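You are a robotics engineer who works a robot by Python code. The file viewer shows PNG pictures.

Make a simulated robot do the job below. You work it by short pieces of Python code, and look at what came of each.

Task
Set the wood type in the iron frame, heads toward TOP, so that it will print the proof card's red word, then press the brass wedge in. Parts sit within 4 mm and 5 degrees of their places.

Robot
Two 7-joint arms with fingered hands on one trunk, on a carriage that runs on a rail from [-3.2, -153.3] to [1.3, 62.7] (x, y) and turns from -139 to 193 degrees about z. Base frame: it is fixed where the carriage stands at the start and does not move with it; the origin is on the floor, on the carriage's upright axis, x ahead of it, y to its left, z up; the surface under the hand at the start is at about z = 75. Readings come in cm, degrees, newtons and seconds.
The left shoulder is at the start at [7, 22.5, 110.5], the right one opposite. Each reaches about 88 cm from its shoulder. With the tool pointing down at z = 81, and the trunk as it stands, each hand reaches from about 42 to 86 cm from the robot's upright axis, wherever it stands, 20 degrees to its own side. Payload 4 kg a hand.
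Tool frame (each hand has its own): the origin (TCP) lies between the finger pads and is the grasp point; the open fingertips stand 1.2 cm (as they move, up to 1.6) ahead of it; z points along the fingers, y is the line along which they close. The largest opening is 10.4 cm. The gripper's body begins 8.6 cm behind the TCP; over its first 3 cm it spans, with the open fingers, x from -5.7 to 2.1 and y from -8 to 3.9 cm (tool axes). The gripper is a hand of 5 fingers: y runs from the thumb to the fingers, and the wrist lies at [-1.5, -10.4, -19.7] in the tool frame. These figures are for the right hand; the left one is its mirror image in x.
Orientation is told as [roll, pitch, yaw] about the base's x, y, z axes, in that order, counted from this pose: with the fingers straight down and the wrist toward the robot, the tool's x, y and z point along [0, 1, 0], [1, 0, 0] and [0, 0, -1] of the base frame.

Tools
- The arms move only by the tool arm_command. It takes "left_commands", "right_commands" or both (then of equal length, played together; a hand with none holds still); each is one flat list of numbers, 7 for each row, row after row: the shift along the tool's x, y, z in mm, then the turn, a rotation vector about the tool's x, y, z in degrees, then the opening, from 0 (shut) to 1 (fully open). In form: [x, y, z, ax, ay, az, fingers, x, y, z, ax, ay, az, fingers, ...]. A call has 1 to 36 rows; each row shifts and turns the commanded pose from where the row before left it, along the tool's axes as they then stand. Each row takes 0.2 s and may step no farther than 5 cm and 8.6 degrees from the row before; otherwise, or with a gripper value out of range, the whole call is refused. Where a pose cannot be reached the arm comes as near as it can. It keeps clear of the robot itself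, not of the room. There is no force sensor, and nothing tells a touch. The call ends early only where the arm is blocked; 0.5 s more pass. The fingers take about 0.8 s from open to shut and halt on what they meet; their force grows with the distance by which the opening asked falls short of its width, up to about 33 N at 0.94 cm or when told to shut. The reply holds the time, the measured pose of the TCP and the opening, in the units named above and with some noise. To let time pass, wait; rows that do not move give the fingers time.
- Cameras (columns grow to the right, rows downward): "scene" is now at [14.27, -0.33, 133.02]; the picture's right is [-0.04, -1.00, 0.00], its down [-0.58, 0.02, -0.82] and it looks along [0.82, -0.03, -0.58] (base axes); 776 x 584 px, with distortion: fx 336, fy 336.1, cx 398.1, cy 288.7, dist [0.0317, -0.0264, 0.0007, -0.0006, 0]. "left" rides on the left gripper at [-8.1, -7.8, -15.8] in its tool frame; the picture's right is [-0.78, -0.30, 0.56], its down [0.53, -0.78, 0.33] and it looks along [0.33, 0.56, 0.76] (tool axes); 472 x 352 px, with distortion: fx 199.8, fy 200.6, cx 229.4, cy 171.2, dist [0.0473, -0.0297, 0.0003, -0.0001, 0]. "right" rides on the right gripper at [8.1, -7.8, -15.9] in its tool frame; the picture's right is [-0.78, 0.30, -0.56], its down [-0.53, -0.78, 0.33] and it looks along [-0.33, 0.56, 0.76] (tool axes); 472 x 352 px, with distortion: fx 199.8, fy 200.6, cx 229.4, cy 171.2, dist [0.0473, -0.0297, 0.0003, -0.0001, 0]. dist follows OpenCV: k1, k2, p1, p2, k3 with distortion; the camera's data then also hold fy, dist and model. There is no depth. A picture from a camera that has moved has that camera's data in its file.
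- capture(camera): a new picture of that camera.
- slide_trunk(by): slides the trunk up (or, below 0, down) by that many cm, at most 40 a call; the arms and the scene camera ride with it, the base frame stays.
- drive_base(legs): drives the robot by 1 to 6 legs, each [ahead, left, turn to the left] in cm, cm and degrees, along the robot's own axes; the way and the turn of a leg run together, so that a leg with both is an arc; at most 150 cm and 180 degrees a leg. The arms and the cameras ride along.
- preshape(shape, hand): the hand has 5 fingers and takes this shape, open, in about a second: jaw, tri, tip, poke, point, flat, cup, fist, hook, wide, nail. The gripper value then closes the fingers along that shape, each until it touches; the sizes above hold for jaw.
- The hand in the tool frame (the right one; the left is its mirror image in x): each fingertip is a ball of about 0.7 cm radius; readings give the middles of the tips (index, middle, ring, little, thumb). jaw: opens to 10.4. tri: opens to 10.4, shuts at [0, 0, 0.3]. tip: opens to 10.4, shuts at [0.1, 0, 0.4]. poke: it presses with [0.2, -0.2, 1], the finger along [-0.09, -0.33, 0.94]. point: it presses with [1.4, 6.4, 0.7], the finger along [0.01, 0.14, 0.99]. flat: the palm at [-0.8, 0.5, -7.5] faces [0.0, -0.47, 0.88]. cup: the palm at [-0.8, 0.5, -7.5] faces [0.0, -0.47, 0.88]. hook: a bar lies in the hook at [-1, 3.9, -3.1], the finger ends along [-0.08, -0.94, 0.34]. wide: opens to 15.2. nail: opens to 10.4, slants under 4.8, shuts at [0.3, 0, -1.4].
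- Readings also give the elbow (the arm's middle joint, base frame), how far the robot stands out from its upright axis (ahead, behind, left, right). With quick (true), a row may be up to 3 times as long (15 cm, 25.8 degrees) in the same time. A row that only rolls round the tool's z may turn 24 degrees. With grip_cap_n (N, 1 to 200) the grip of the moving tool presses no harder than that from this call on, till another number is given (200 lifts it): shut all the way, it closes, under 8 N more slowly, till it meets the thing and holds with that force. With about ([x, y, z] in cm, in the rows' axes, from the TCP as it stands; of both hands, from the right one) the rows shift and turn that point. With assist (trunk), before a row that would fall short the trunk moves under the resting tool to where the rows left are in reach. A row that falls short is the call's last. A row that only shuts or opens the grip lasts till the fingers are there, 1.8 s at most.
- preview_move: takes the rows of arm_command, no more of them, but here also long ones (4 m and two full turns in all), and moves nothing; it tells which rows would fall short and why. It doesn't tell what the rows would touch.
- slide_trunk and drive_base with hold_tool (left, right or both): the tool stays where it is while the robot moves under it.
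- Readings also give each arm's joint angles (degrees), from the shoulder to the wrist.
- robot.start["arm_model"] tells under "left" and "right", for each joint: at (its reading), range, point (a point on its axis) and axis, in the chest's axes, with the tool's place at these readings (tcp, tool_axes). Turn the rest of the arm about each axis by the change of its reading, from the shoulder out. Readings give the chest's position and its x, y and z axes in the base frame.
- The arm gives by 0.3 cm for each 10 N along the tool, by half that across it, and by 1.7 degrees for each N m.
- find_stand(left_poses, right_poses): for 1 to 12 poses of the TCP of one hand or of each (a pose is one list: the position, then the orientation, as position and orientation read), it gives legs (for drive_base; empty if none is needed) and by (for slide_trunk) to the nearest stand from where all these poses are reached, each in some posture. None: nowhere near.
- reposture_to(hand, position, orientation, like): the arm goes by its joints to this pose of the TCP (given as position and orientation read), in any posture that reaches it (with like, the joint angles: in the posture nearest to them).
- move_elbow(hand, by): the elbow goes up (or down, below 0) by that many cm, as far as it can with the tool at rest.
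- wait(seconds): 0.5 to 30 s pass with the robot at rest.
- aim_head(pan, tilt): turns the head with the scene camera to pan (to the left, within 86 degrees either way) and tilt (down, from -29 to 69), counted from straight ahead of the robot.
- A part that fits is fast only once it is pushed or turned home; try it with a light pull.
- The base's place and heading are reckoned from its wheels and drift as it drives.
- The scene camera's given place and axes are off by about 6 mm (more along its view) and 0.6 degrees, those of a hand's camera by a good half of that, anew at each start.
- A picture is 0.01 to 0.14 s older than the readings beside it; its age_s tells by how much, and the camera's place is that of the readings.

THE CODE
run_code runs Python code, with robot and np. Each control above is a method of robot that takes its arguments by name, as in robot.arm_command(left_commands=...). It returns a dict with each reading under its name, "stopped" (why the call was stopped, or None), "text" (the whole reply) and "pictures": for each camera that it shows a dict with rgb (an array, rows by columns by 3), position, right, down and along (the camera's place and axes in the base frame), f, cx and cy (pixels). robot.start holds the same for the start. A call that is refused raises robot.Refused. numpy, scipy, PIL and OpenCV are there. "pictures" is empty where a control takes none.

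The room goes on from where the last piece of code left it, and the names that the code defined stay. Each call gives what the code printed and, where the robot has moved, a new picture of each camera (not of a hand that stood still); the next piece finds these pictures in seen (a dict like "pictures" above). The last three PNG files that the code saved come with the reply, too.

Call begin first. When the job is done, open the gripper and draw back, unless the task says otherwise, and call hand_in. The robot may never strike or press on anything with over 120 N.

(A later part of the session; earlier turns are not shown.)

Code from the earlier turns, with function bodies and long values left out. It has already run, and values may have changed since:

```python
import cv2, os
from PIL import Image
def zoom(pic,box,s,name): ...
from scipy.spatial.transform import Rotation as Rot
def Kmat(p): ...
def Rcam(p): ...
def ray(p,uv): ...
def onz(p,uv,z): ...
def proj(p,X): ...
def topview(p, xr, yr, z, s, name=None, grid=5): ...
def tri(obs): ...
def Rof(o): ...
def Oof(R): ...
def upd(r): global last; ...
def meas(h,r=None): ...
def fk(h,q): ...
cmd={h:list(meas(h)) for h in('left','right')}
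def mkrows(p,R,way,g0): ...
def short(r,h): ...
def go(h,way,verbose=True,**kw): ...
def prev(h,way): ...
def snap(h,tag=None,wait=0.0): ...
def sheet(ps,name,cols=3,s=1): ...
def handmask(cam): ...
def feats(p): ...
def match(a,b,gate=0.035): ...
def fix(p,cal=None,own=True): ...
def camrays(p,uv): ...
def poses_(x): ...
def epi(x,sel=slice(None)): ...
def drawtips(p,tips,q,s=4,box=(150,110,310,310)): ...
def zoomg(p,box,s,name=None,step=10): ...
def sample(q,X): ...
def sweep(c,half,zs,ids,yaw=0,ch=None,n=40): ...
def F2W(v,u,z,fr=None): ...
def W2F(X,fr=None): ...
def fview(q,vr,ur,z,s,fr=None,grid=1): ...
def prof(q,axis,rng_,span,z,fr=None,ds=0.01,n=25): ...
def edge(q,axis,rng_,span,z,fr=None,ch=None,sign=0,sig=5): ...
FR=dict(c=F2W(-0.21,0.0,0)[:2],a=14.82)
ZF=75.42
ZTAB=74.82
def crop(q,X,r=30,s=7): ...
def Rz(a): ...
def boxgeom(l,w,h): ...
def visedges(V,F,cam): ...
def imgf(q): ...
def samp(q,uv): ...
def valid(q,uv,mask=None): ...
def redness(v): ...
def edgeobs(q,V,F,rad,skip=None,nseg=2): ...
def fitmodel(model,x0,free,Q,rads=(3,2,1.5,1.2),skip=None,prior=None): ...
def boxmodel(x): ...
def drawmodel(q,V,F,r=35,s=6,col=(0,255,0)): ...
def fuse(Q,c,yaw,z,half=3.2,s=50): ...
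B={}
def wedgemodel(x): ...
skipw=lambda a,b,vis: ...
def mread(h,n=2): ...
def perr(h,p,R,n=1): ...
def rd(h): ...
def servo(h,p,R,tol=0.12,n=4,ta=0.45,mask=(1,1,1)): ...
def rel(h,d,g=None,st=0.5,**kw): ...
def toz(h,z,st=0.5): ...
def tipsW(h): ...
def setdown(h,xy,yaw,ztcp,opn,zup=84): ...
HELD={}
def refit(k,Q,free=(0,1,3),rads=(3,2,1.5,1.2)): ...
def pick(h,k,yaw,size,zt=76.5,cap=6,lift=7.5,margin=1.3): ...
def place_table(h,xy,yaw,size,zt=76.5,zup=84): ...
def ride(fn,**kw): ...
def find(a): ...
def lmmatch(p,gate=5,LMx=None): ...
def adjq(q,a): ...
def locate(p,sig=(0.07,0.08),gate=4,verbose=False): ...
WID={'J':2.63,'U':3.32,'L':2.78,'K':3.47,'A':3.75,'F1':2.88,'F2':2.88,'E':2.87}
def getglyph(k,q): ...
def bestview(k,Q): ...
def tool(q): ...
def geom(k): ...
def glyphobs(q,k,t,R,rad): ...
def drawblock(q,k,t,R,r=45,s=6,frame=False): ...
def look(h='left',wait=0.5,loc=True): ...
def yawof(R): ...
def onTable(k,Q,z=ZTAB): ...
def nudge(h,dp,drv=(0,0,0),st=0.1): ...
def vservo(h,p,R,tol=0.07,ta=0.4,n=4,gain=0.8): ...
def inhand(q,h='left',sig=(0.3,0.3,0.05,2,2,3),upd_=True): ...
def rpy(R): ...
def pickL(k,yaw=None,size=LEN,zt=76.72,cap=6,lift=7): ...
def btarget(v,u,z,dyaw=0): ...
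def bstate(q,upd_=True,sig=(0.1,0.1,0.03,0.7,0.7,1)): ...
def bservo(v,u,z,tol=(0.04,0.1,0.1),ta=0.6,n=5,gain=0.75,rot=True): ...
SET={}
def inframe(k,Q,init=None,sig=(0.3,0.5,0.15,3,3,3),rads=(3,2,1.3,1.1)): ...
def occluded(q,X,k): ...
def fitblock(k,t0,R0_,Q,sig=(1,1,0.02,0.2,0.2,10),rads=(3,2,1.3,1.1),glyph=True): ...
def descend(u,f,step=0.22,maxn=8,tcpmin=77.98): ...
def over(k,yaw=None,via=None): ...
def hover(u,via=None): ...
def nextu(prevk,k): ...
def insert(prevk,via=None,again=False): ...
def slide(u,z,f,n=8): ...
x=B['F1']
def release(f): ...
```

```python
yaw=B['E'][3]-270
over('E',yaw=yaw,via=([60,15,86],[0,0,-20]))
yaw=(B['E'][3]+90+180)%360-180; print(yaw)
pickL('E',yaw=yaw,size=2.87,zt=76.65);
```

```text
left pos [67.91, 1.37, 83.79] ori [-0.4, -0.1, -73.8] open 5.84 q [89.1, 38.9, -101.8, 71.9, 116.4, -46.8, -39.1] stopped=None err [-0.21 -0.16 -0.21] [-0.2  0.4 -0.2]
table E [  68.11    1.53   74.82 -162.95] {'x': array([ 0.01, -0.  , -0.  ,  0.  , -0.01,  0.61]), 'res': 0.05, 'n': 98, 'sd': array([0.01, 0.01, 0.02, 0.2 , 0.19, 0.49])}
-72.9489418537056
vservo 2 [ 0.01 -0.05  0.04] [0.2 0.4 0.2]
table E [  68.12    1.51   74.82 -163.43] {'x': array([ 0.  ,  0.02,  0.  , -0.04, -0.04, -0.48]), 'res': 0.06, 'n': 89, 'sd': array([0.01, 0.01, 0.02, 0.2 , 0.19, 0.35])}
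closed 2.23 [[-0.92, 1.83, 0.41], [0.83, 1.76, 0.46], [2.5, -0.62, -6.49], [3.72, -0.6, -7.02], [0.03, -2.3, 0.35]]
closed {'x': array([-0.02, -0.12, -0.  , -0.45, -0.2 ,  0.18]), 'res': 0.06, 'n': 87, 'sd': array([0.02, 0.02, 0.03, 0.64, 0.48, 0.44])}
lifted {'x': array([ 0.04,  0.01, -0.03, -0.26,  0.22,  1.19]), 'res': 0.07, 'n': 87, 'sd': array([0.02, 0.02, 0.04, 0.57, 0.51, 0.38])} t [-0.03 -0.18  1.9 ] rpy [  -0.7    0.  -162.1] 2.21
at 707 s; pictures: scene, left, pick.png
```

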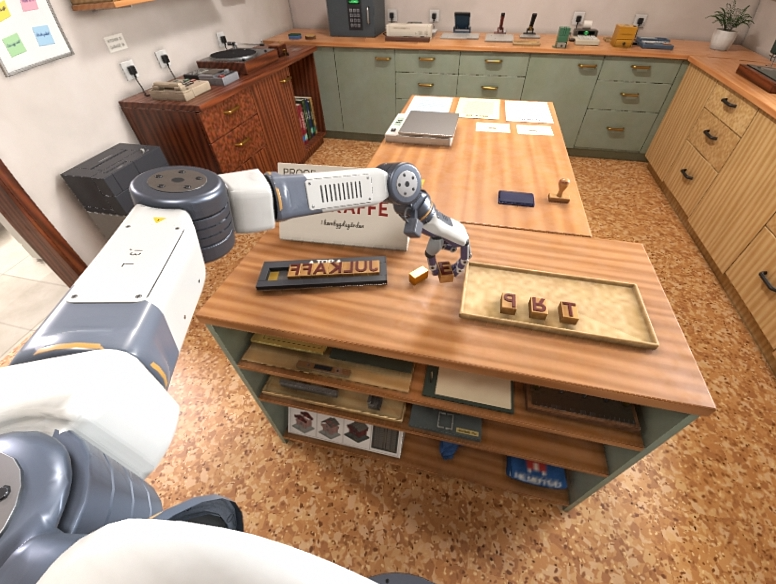

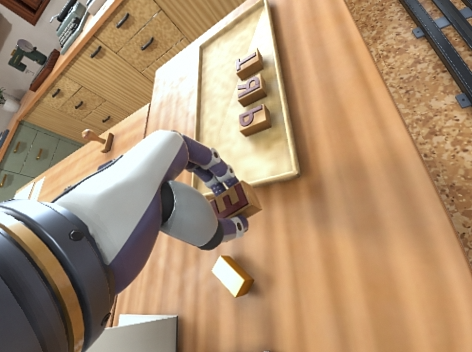

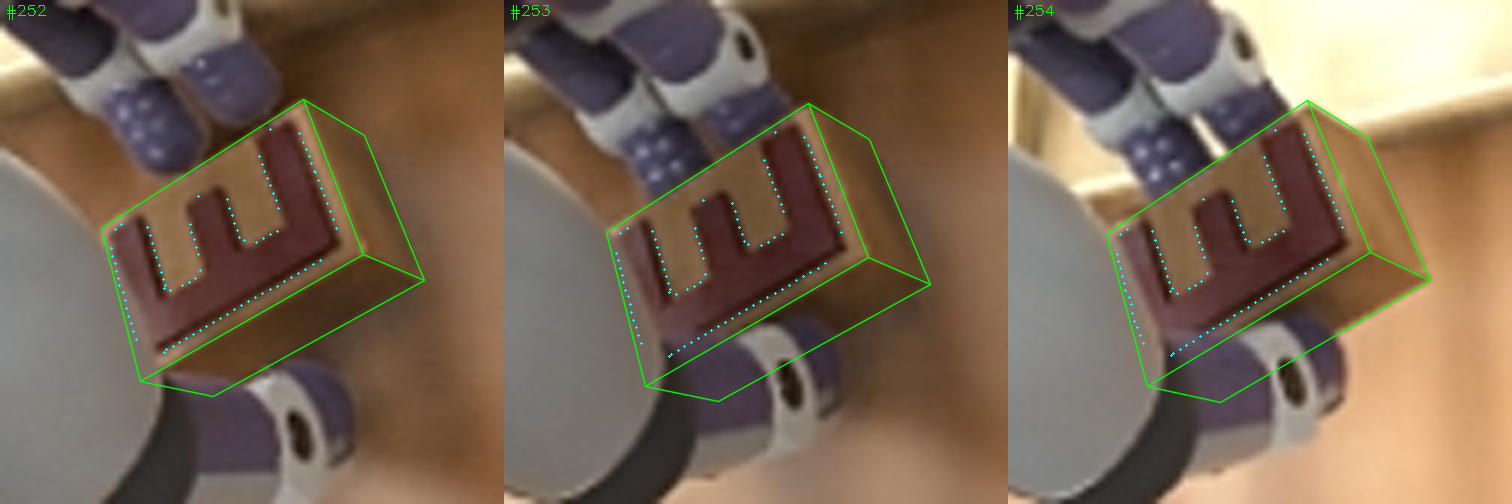

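```python
way=[([60,8,84],[0,0,-20],None,3,6),([58,20,83],[0,0,62],None,3,6)]
t=prev('left',way+[([58,20,76.6],[0,0,62])]).split('\n')[0]; assert 'every' in t,t
go('left',way)
H=HELD['left']
pm,Rm=setdown('left',(58,20),62,ZTAB+H['t'][2]-0.02,0.43,84)
HELD.pop('left'); c=pm+Rm@H['t']; B['E'][:2]=c[:2]; B['E'][3]=yawof(Rm@H['R'])
q=look(); onTable('E',[q])
over('E'); pickL('E',zt=76.88);
```

```text
left pos [58.11, 19.6, 82.99] ori [0.4, 0.2, 61.7] open 2.18 q [98.1, 50.9, -113.7, 109.3, 62.8, -97.9, 134.6] stopped=None err [ 0.11 -0.4  -0.01] [ 0.   0.4 -0.3]
down left pos [58.1, 20.05, 76.75] ori [-0.1, -0.2, 62.3] open 2.41 q [90.3, 49.3, -115.1, 105.6, 57.0, -93.0, 138.2] stopped=None
table E [ 58.08  19.94  74.82 -27.44] {'x': array([ 0.01,  0.07, -0.01, -0.04, -0.  , -0.43]), 'res': 0.06, 'n': 101, 'sd': array([0.01, 0.01, 0.02, 0.19, 0.19, 0.48])}
left pos [58.1, 19.8, 83.95] ori [-0.2, 0.2, -27.6] open 5.74 q [103.6, 75.5, -118.3, 115.2, 65.1, -42.8, 36.6] stopped=None err [ 0.02 -0.14 -0.05] [-0.1  0.3 -0.2]
table E [ 57.99  19.94  74.82 -27.16] {'x': array([-0.09, -0.04, -0.  , -0.02, -0.01,  0.28]), 'res': 0.06, 'n': 111, 'sd': array([0.01, 0.01, 0.02, 0.19, 0.19, 0.52])}
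vservo 1 [ 0.04 -0.05 -0.01] [-0.  -0.2  0.2]
table E [ 57.96  19.94  74.82 -26.91] {'x': array([-0.02, -0.01,  0.  , -0.12, -0.02,  0.25]), 'res': 0.06, 'n': 85, 'sd': array([0.01, 0.01, 0.02, 0.19, 0.19, 0.3 ])}
closed 4.02 [[-0.89, 2.54, 0.41], [0.8, 2.62, 0.37], [2.48, -0.64, -6.5], [3.69, -0.47, -7.09], [0.03, -3.01, 0.28]]
closed {'x': array([-0.06,  0.03, -0.  , -1.57,  0.09,  0.3 ]), 'res': 0.06, 'n': 84, 'sd': array([0.02, 0.02, 0.03, 0.44, 0.57, 0.35])}
lifted {'x': array([-0.02, -0.01, -0.01,  0.13,  0.83,  1.03]), 'res': 0.06, 'n': 84, 'sd': array([0.03, 0.02, 0.04, 0.54, 0.57, 0.33])} t [-0.03 -0.27  2.06] rpy [ -1.6   0.9 -25.6] 3.92
at 740 s; pictures: scene, left, pick.png
```

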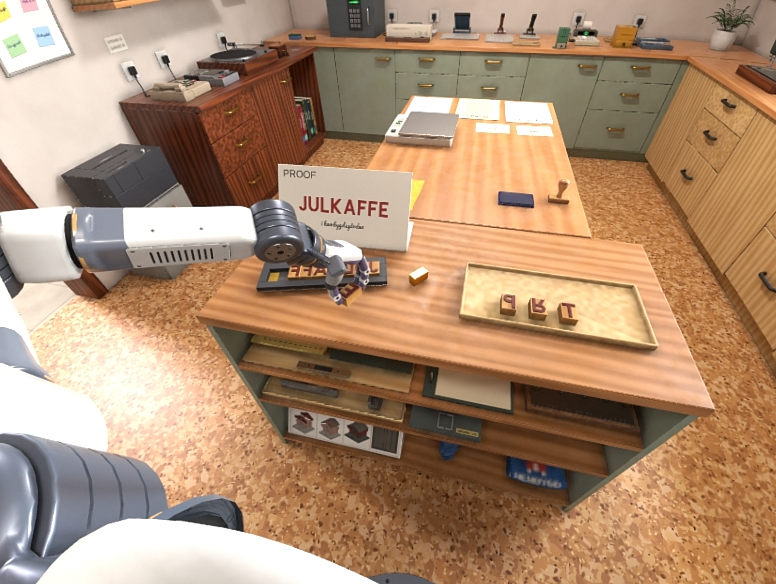

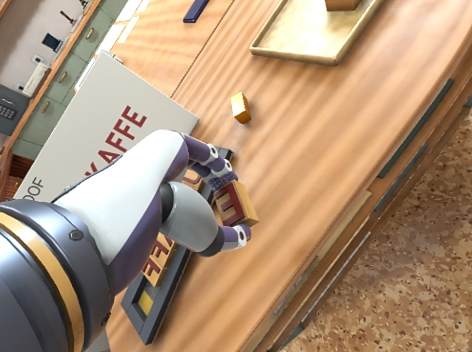

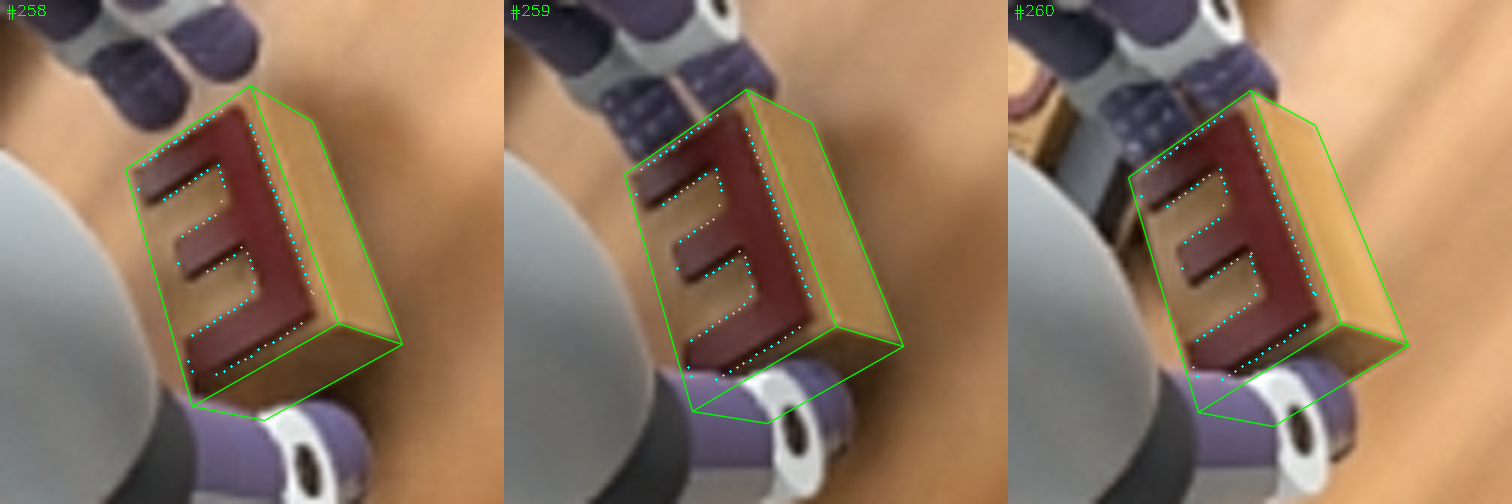

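```python
Qr=insert('F1')
```

```text
target u 9.8
  block v,u,z [-0.16 10.28 78.56] rot [ 1.4  0.1 -1.9] slip [-0.03  0.05  0.01  1.28 -0.21 -1.54] res 0.09 cmd-tool [0.06 0.24 0.15]
  block v,u,z [ 0.14 10.33 76.8 ] rot [-0.4 -0.3 -0.2] slip [ 0.   -0.01  0.   -0.15 -0.46 -0.08] res 0.07 cmd-tool [-0.08  0.25  0.25]
  block v,u,z [ 0.06 10.42 76.9 ] rot [-0.5 -0.5  0.3] slip [ 0.   -0.   -0.   -0.09 -0.23  0.03] res 0.07 cmd-tool [-0.05  0.19  0.21]
  block v,u,z [-0.05 10.47 76.89] rot [-0.1 -0.6 -0.3] slip [-0.   -0.    0.   -0.08 -0.12 -0.11] res 0.06 cmd-tool [0.06 0.16 0.22]
  block v,u,z [ 0.05 10.4  76.86] rot [0.  0.  0.2] slip [-0.   -0.    0.    0.06 -0.03 -0.04] res 0.06 cmd-tool [-0.03  0.17  0.26]
left pos [67.35, 41.05, 78.8] ori [0.5, -0.1, 15.4] open 4.0 q [93.7, 76.3, -115.9, 86.9, 58.0, -42.8, 58.7] stopped=None
  block v,u,z [ 0.02 10.3  76.75] rot [0.2 0.  0.2] slip [-0.    0.    0.    0.15  0.02 -0.  ] res 0.07 cmd-tool [-0.05  0.22  0.15]
  block v,u,z [ 0.04 10.41 76.64] rot [0.4 0.1 0.2] slip [-0.    0.   -0.    0.24  0.03 -0.02] res 0.06 cmd-tool [-0.05  0.11  0.04]
  block v,u,z [-0.04 10.31 76.38] rot [ 0.8  0.  -0.1] slip [ 0.01  0.   -0.    0.38 -0.04 -0.25] res 0.07 cmd-tool [-0.    0.18  0.08]
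  block v,u,z [-0.03 10.33 76.12] rot [ 1.   0.  -0.1] slip [-0.    0.   -0.    0.19  0.01 -0.  ] res 0.06 cmd-tool [0.02 0.16 0.11]
  block v,u,z [-0.03 10.18 75.99] rot [0.3 0.6 1.1] slip [ 0.03 -0.03 -0.03 -0.68  0.57  1.22] res 0.06 cmd-tool [0.01 0.25 0.1 ]
  block v,u,z [ 0.04 10.05 76.17] rot [0.1 0.6 0.3] slip [-0.04  0.11  0.   -0.23  0.04 -0.86] res 0.06 cmd-tool [-0.09  0.27  0.05]
  block v,u,z [-0.06  9.84 76.03] rot [ 0.2  0.7 -0.1] slip [ 0.02 -0.08 -0.    0.14  0.11 -0.35] res 0.06 cmd-tool [0.02 0.23 0.11]
  block v,u,z [-0.06  9.82 76.02] rot [ 0.2  0.8 -0.2] slip [ 0.    0.02 -0.   -0.04  0.06 -0.17] res 0.06 cmd-tool [0.07 0.15 0.13]
  block v,u,z [-0.06  9.82 76.03] rot [ 0.2  0.8 -0.1] slip [ 0.    0.05 -0.   -0.08 -0.01  0.12] res 0.07 cmd-tool [0.12 0.1  0.14]
  overtravel 0.27
set E v,u,z [-0.07  9.86 75.39] rot [-0.5  0.  -0.4] res 0.11 276 sd [0.02 0.01 0.03 0.74 0.46 0.29]
set A v,u,z [-0.02  0.67 75.46] rot [0.5 0.1 0.4] res 0.11 178 sd [0.02 0.01 0.04 0.68 0.46 0.21]
set F2 v,u,z [-0.03  3.93 75.38] rot [-0.8  0.2  0.2] res 0.06 162 sd [0.02 0.01 0.04 0.86 0.54 0.29]
set F1 v,u,z [-0.03  6.85 75.38] rot [-0.2  0.4  0.5] res 0.06 165 sd [0.02 0.01 0.04 0.83 0.55 0.31]
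at 770 s; pictures: scene, left, hover.png, down.png, set.png
```

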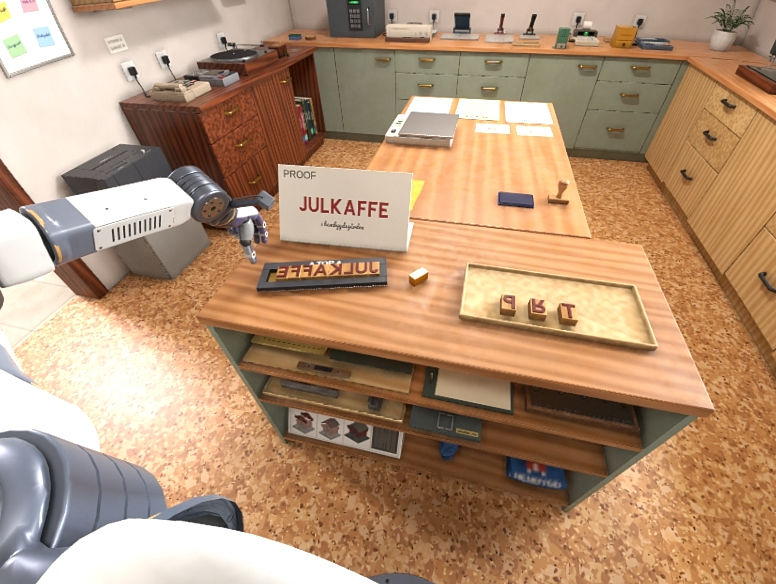

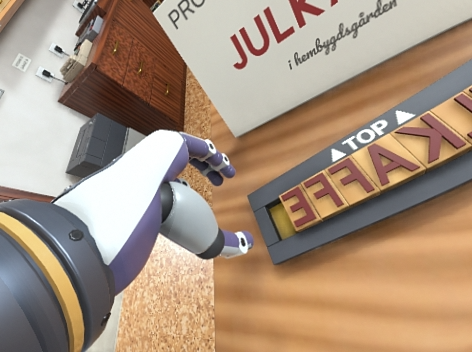

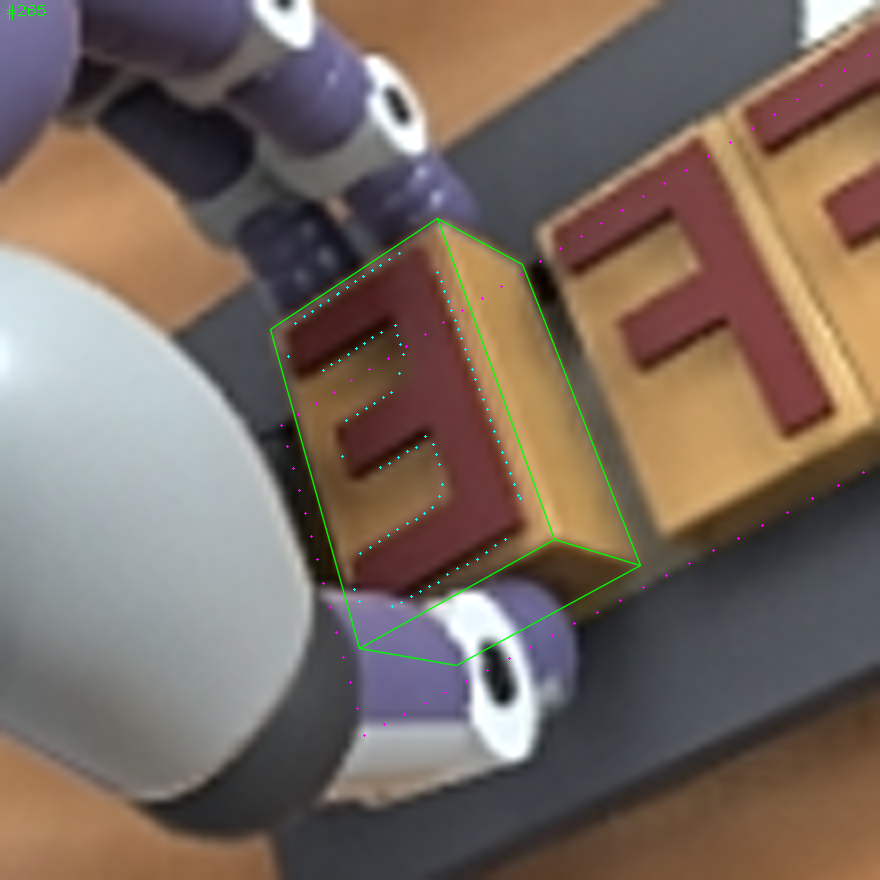

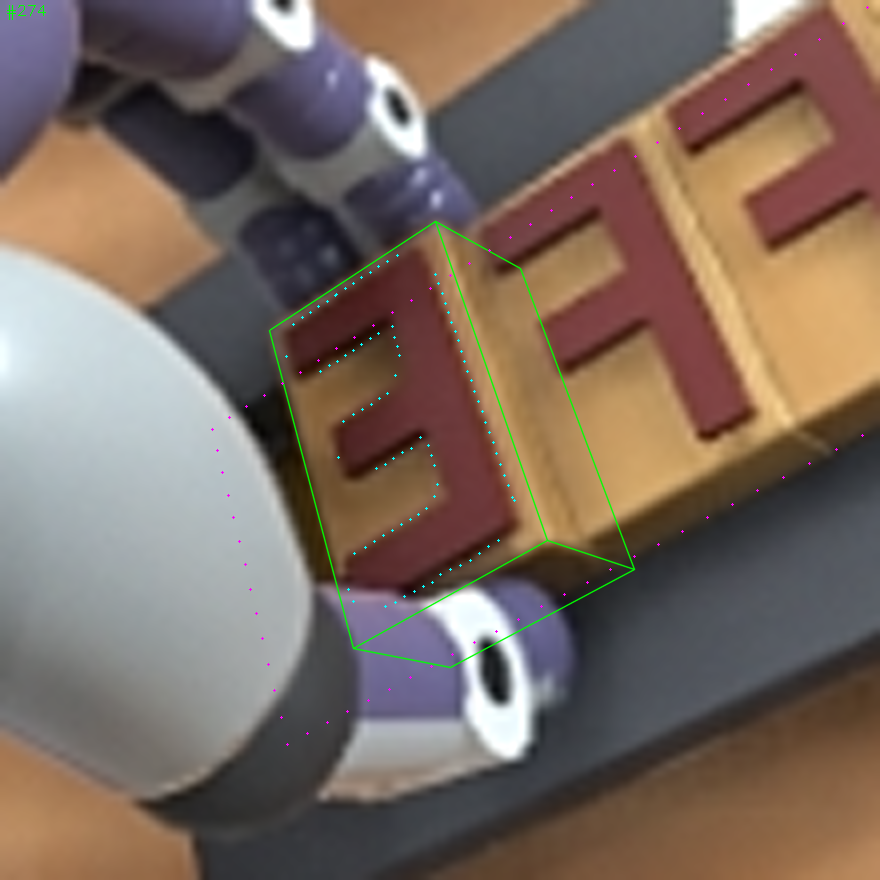

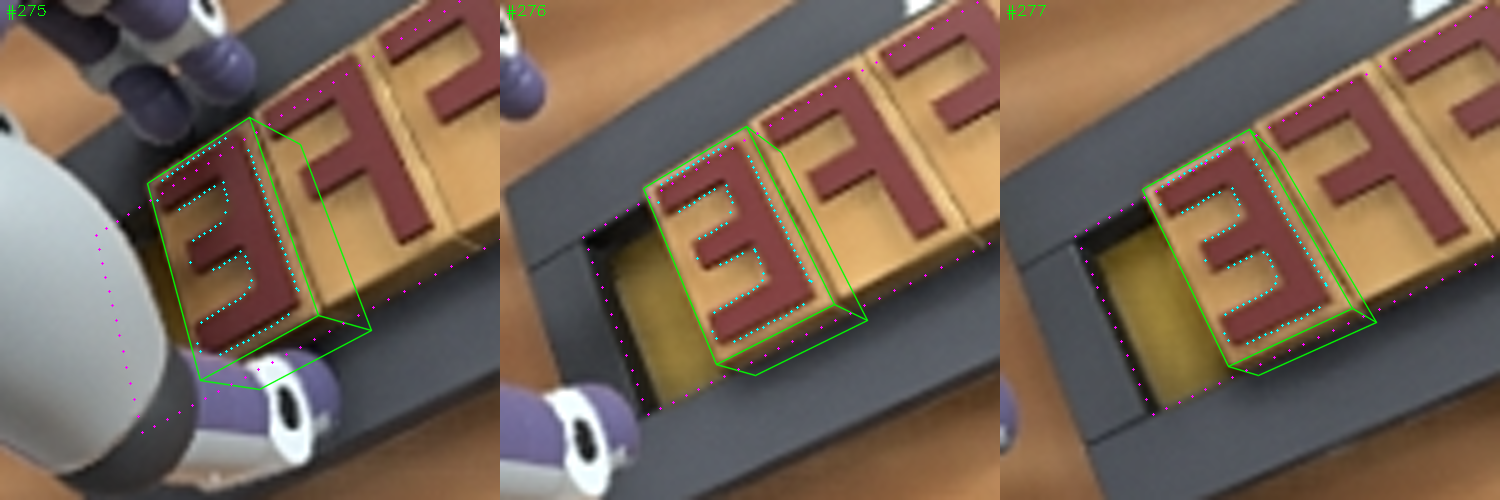

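```python
WID['W']=2.24
B['W'][4:9]=[4.33,2.23,2.67,1.83,1.2]
over('W',via=([62,22,86],[0,0,-10]))
pickL('W',size=4.33,zt=77.2,cap=12);
```

```text
left pos [72.89, 7.79, 83.7] ori [-0.4, 0.1, -40.2] open 5.94 q [90.6, 43.8, -105.5, 74.6, 92.1, -38.9, 4.7] stopped=None err [-0.   -0.21 -0.3 ] [-0.2  0.3 -0.2]
table W [ 72.98   8.02  74.82 -39.83] {'x': array([ 0.05,  0.07,  0.  , -0.04,  0.01,  0.18]), 'res': 0.13, 'n': 17, 'sd': array([0.02, 0.02, 0.02, 0.19, 0.19, 0.91])}
vservo 1 [ 0.01 -0.05 -0.01] [-0.2 -0.1  0.3]
table W [ 72.88   8.05  74.82 -39.62] {'x': array([-0.09, -0.04, -0.  , -0.03, -0.02,  0.21]), 'res': 0.14, 'n': 9, 'sd': array([0.03, 0.02, 0.02, 0.19, 0.2 , 1.03])}
closed 3.86 [[-0.81, 2.57, 0.46], [0.79, 2.6, 0.41], [2.48, -0.53, -6.57], [3.71, -0.46, -7.03], [0.03, -2.84, 0.34]]
closed {'x': array([ 0.09, -0.02, -0.  , -0.31,  0.15, -1.59]), 'res': 0.06, 'n': 7, 'sd': array([0.05, 0.02, 0.03, 0.62, 0.98, 1.04])}
lifted {'x': array([-0.05,  0.03, -0.01,  0.46,  0.95,  2.11]), 'res': 0.08, 'n': 10, 'sd': array([0.03, 0.03, 0.05, 0.48, 0.67, 0.78])} t [ 0.02 -0.22  2.39] rpy [  0.2   1.1 -39.1] 3.88
at 787 s; pictures: scene, left, pick.png
```

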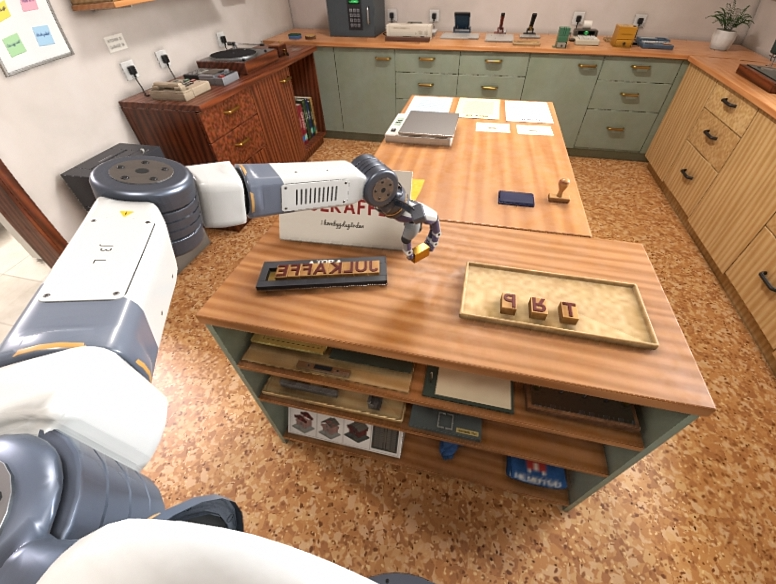

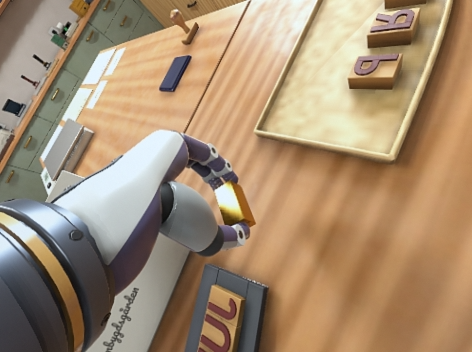

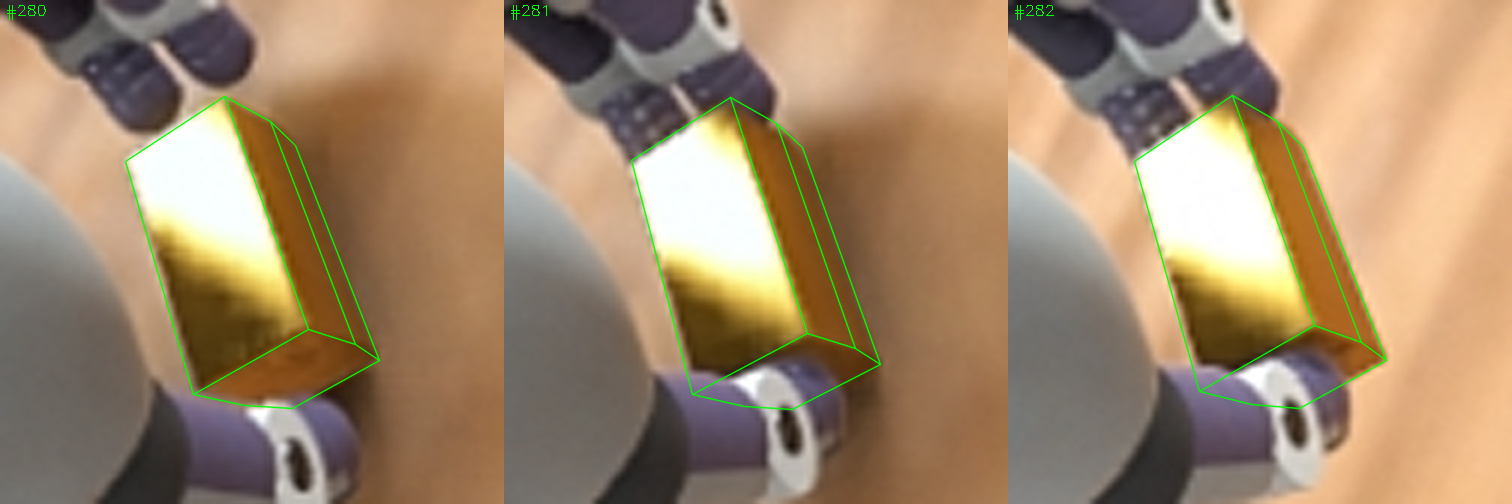

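```python
MT=np.full((352,472),255,np.uint8)
cv2.fillPoly(MT,[np.array([[0,192],[55,195],[110,160],[150,124],[190,130],[190,182],[205,195],[214,210],[218,222],[234,222],[246,220],[254,230],[252,244],[240,253],[215,260],[165,245],[120,305],[95,352],[0,352]])],0)
def inhand(q,h='left',sig=(0.3,0.3,0.05,2,2,3),upd_=True):
    H=HELD[h]; pt,Rt=tool(q); q=dict(q,mask=MT) if H['k']=='W' else q
    t,R,info=fitblock(H['k'],pt+Rt@H['t'],Rt@H['R'],[q],sig=sig,rads=(2,1.5,1.2,1.1))
    if upd_: H['t']=(t-pt)@Rt; H['R']=Rt.T@R
    return t,R,info
UW=12.5
p1,R1=btarget(0,UW,78.6)
way=[([64,14,85],[0,0,-15],None,2.5,6),([62,34,85],[0,0,10],None,2.5,6),(p1+[0,0,3],R1,None,2.5,6),(p1,R1,None,0.6)]
t=prev('left',way+[(p1-[0,0,3.3],R1)]).split('\n')[0]; assert 'every' in t,t
go('left',way)
out=bservo(0,UW,78.3,tol=(0.06,0.06,0.15),ta=1.0,n=5)
Image.fromarray(drawblock(out[0],'W',out[1],out[2],55,8,True)).save('hover.png')
zoomg(out[0],(180,150,300,270),8,'a.png');
```

```text
left pos [66.61, 42.97, 80.74] ori [-0.2, -1.0, 14.3] open 3.78 q [92.0, 80.6, -110.8, 88.2, 59.8, -42.7, 52.7] stopped=None err [-0.11 -0.26 -0.25] [-0.   0.3 -0.1]
  block v,u,z [-0.12 12.31 78.38] rot [ 0.5  0.3 -0.4] slip [ 0.   -0.03 -0.01  0.4   0.07 -0.3 ] res 0.15 cmd-tool [0.07 0.19 0.21]
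  block v,u,z [ 0.01 12.45 78.4 ] rot [ 0.3  0.3 -0.2] slip [ 0.   -0.05 -0.01  0.3  -0.04  0.24] res 0.16 cmd-tool [0.02 0.09 0.15]
at 794 s; pictures: scene, left, hover.png, a.png
```

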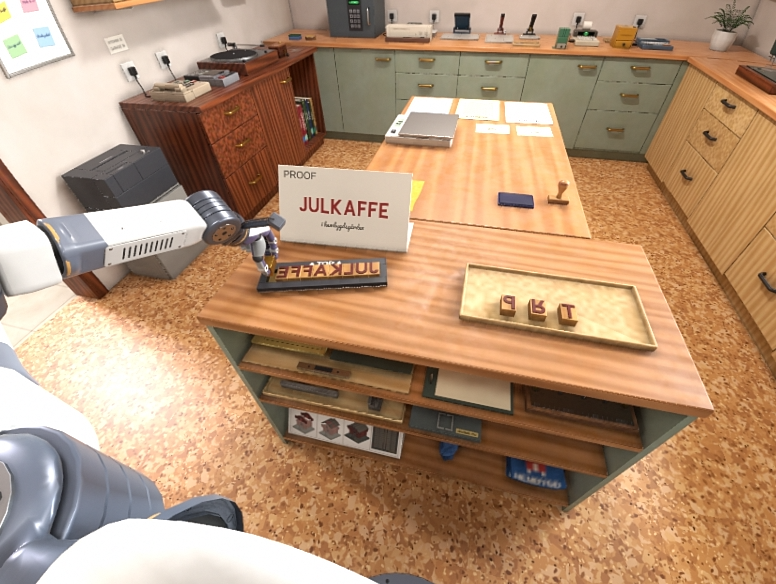

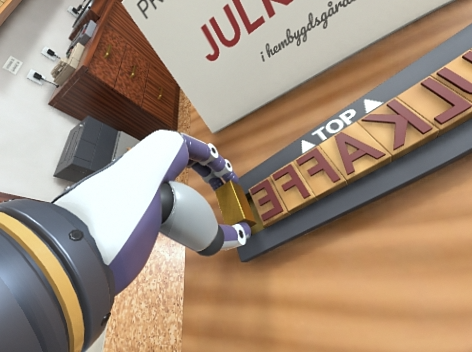

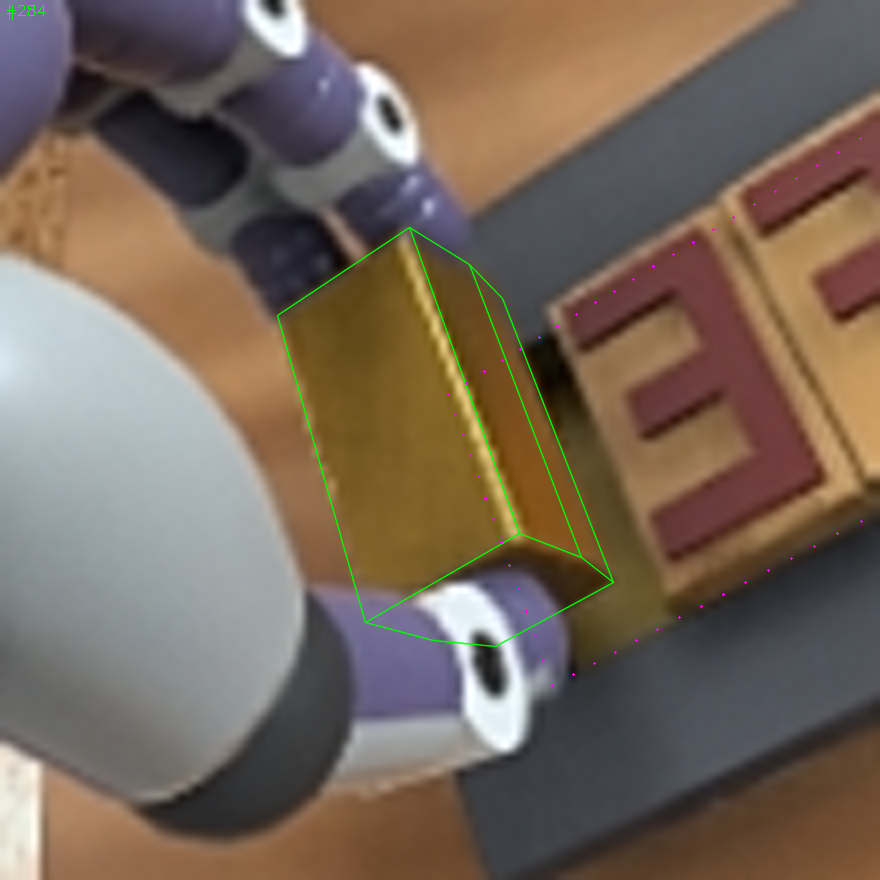

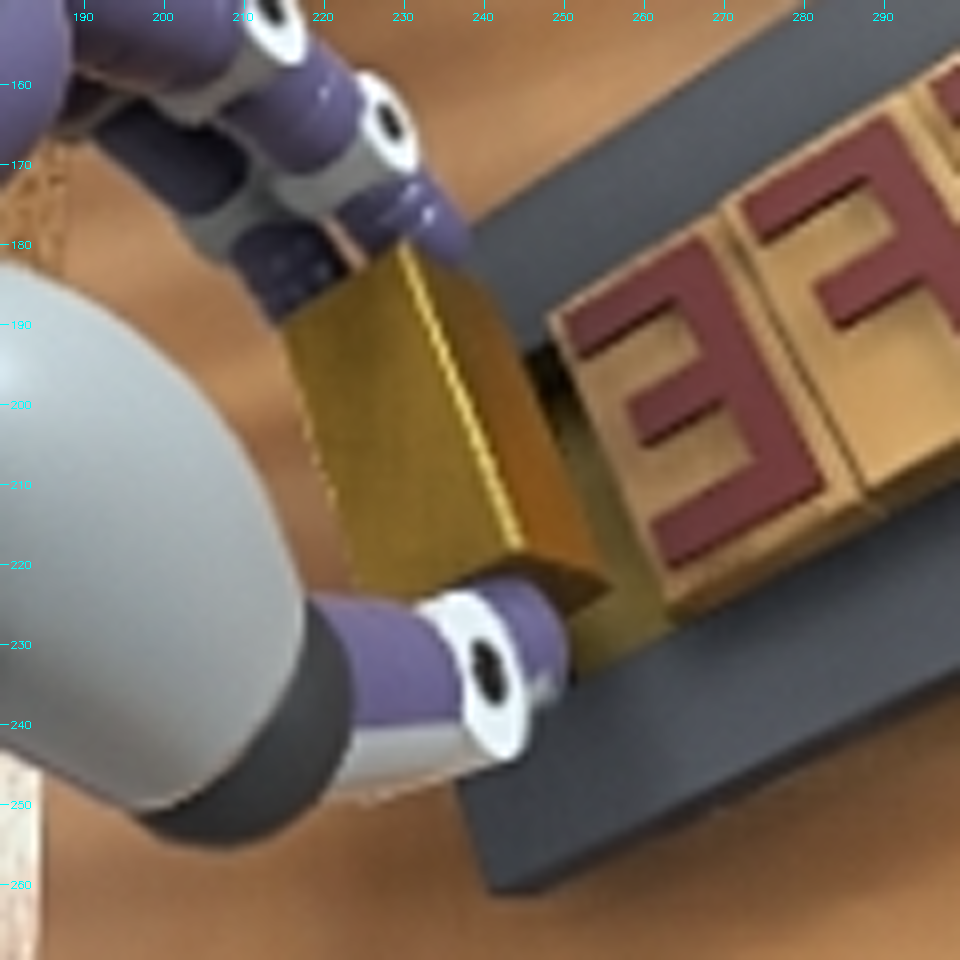

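```python
def descendW(u,f,zend,step=0.3,maxn=12):
    H=HELD['left']; t0=H['t'].copy(); R0h=H['R'].copy(); lag0=None; why='maxn'
    for i in range(maxn):
        dz=max(zend-f[2],-step)
        d=np.array([-0.5*f[0],0.5*(u-f[1]),dz])
        nudge('left',Rz(FR['a'])@d,st=0.08)
        q=look(); t,R,f,a=bstate(q,sig=(0.07,0.07,0.05,0.7,0.7,0.7))
        lag=(cmd['left'][0]-tool(q)[0])[2]; lag0=lag if lag0 is None else max(lag0,lag)
        sl=H['t']-t0; sa=np.degrees(Rot.from_matrix(R0h.T@H['R']).magnitude())
        if np.abs(sl).max()>0.2 or sa>4: why='slip %s %.1f'%(sl.round(2),sa); break
        if f[2]<zend+0.07: why='there'; break
        if lag<lag0-0.25: why='stall'; break
    print(why)
    Image.fromarray(drawblock(q,'W',t,R,55,8,True)).save('down.png')
    return q,t,R,f,a
out=descendW(12.53,out[3],76.2)
```

```text
block v,u,z [ 0.04 12.52 78.06] rot [ 0.4  0.3 -0.4] slip [-0.01  0.04 -0.    0.09  0.08 -0.16] res 0.15 cmd-tool [-0.03  0.1   0.18]
  block v,u,z [-0.06 12.54 77.86] rot [ 0.5  0.3 -0.4] slip [ 0.    0.01 -0.01  0.12  0.01 -0.01] res 0.11 cmd-tool [0.05 0.12 0.08]
  block v,u,z [-0.07 12.44 77.48] rot [ 0.6  0.4 -0.5] slip [ 0.   -0.01 -0.01  0.07  0.02 -0.09] res 0.11 cmd-tool [0.07 0.22 0.15]
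  block v,u,z [ 0.02 12.53 77.08] rot [ 0.5  0.3 -0.4] slip [ 0.    0.   -0.   -0.13 -0.04  0.04] res 0.1 cmd-tool [0.04 0.16 0.25]
  block v,u,z [ 0.09 12.56 76.76] rot [ 0.5  0.2 -0.3] slip [-0.    0.01  0.01  0.02 -0.1   0.18] res 0.11 cmd-tool [-0.03  0.12  0.27]
  block v,u,z [ 0.1  12.57 76.6 ] rot [ 0.6  0.1 -0.1] slip [-0.01  0.    0.    0.14 -0.08  0.11] res 0.1 cmd-tool [-0.09  0.08  0.14]
  block v,u,z [-0.01 12.61 76.29] rot [ 0.7  0.1 -0. ] slip [ 0.   -0.    0.01  0.07 -0.08  0.11] res 0.11 cmd-tool [-0.01  0.04  0.15]
  block v,u,z [ 0.02 12.52 76.3 ] rot [ 0.7 -0.   0. ] slip [-0.    0.    0.    0.07 -0.08  0.08] res 0.1 cmd-tool [-0.06  0.08  0.05]
  block v,u,z [-0.03 12.45 76.15] rot [ 0.8 -0.1  0.1] slip [-0.    0.    0.    0.08 -0.09  0.1 ] res 0.1 cmd-tool [-0.03  0.17  0.11]
there
at 808 s; pictures: scene, left, down.png
```

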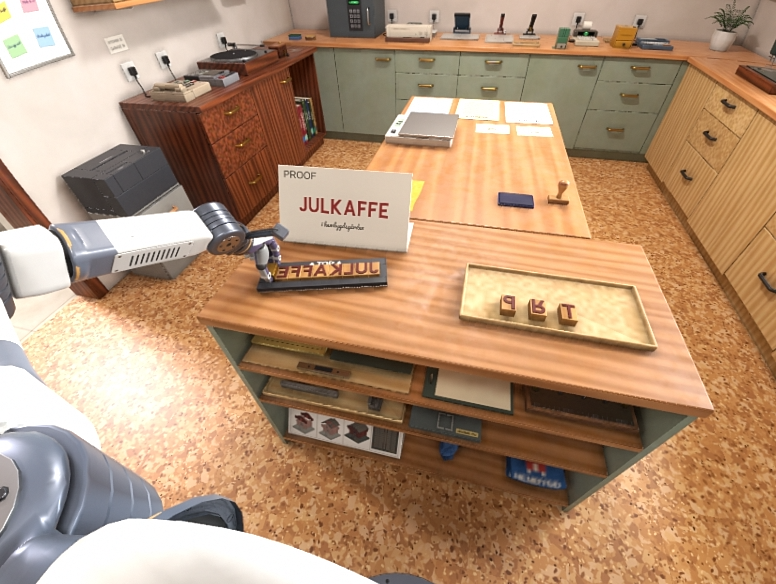

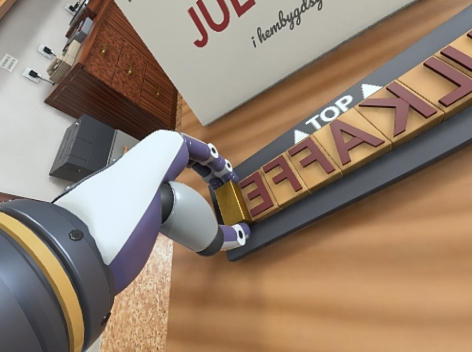

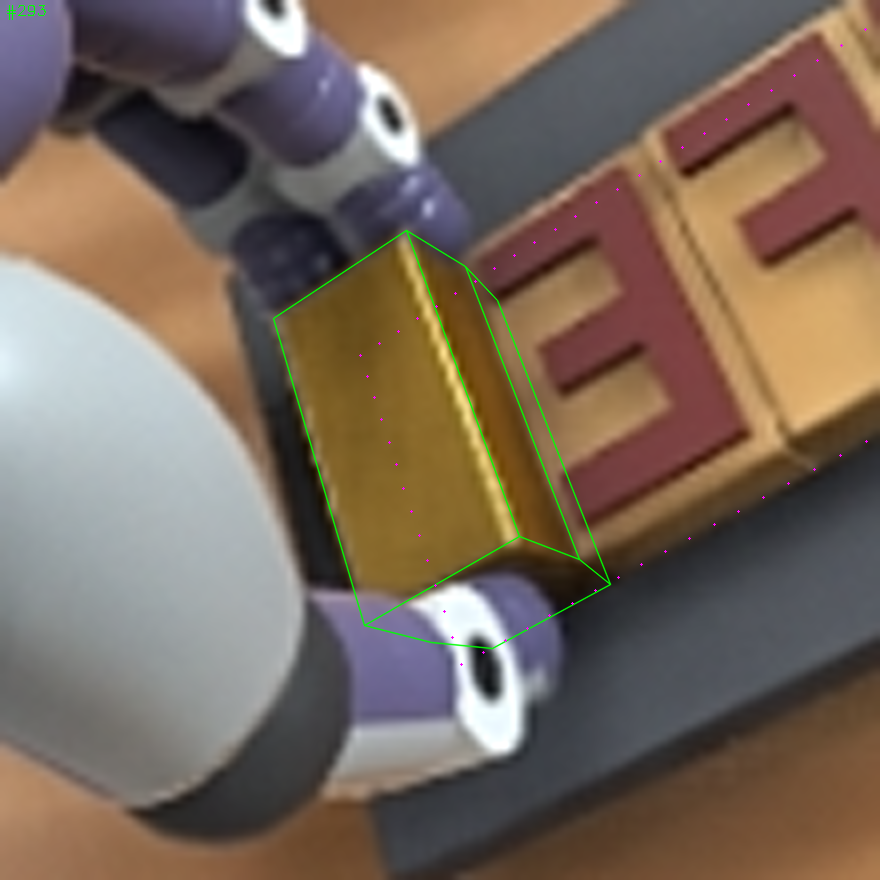

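```python
print(HELD['left']['t'])
out=descendW(12.55,out[3],78.04-HELD['left']['t'][2],step=0.15,maxn=8)
```

```text
[ 0.02731158 -0.22089734  2.40149499]
  block v,u,z [ 0.08 12.55 76.05] rot [ 0.8 -0.1  0.3] slip [ 0.   -0.    0.   -0.02 -0.05  0.12] res 0.02 cmd-tool [-0.11  0.09  0.05]
  block v,u,z [-0.02 12.56 75.9 ] rot [ 0.8 -0.2  0.2] slip [-0.   -0.   -0.   -0.   -0.   -0.06] res 0.03 cmd-tool [-0.05  0.09  0.05]
  block v,u,z [ 0.04 12.59 75.71] rot [ 0.8 -0.2  0.3] slip [-0.    0.01 -0.    0.01 -0.05  0.06] res 0.03 cmd-tool [-0.09  0.06  0.09]
  block v,u,z [ 0.05 12.49 75.63] rot [ 0.8 -0.2  0.3] slip [-0.   -0.   -0.    0.03 -0.06  0.08] res 0.04 cmd-tool [-0.14  0.12  0.1 ]
there
at 812 s; pictures: scene, left, down.png
```

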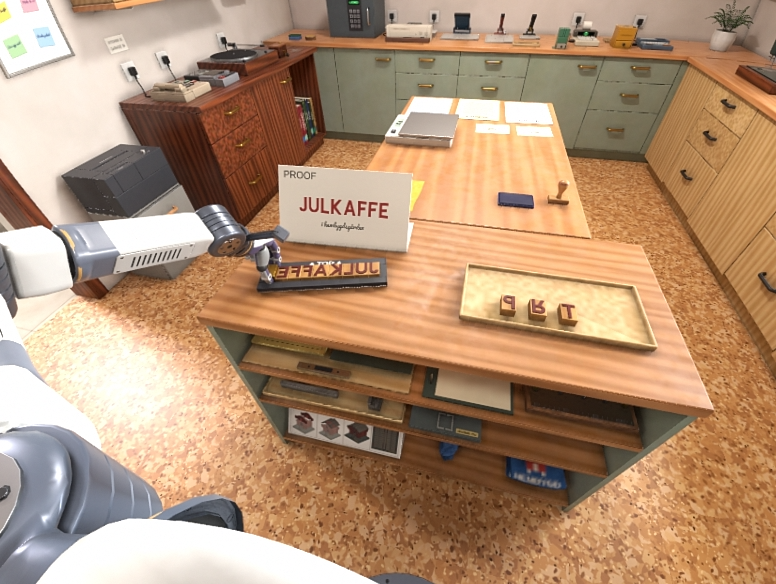

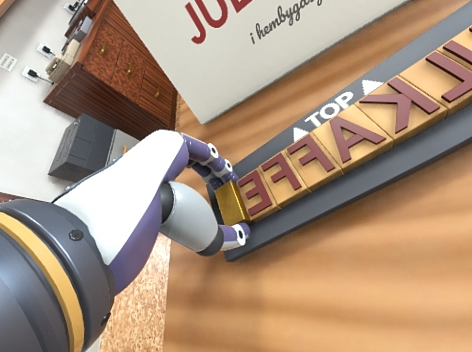

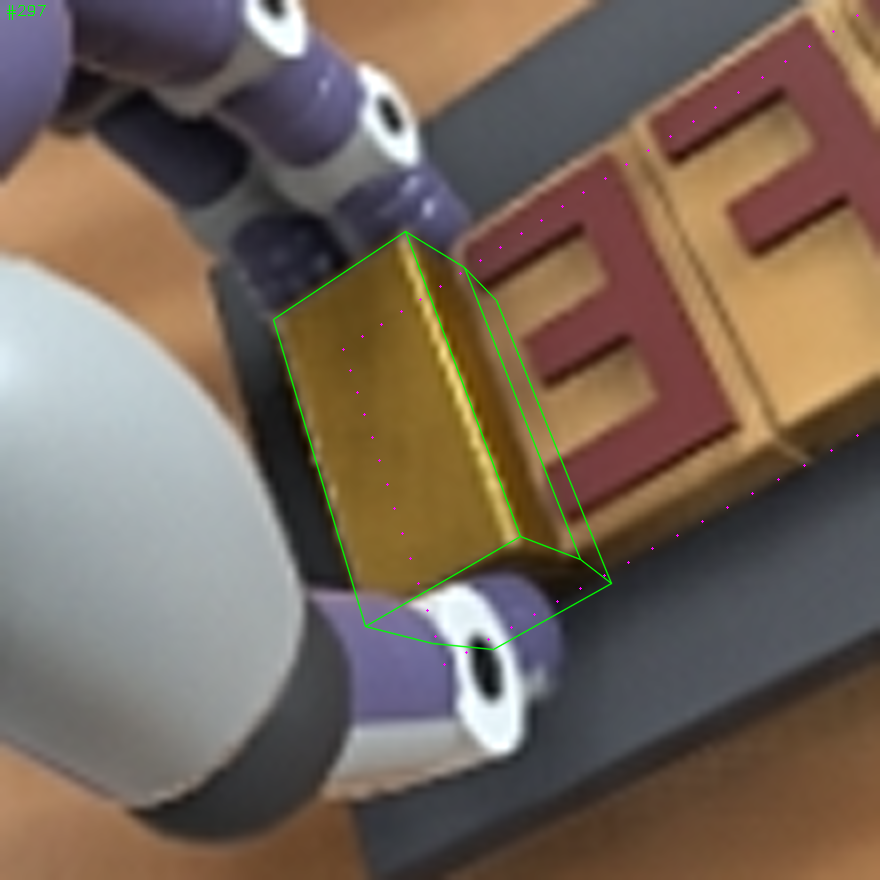

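```python
f=out[3]
go('left',[(None,None,0.46),(None,None,0.51),(None,None,0.51)],verbose=False)
qa=look(); HELD.pop('left')
rel('left',[0,0,1.5],st=0.3); rel('left',[0,0,2.5],0.56,st=0.7)
rel('left',Rz(FR['a'])@[0,3,0.5],st=1.5); qb=look()
rel('left',Rz(FR['a'])@[3,5,0],st=1.5); qc=look()
rel('left',Rz(FR['a'])@[-8,-4,0],st=1.5); qd=look()
t,R=inframe('W',[qa,qb,qc,qd],[f[0],f[1],75.5],sig=(0.2,0.2,0.3,3,3,3),rads=(2.5,2,1.3,1.1))
sheet([drawblock(q,'W',t,R,40,6,True) for q in(qa,qb,qc,qd)]+[crop(q,t+[0,0,1.5],40,6)[0] for q in(qa,qb,qc,qd)],'set.png',4)
```

```text
set W v,u,z [-0.04 12.48 75.43] rot [ 1.1 -1.  -0.4] res 0.11 33 sd [0.02 0.03 0.04 1.02 0.49 0.47]
at 822 s; pictures: scene, left, set.png
```

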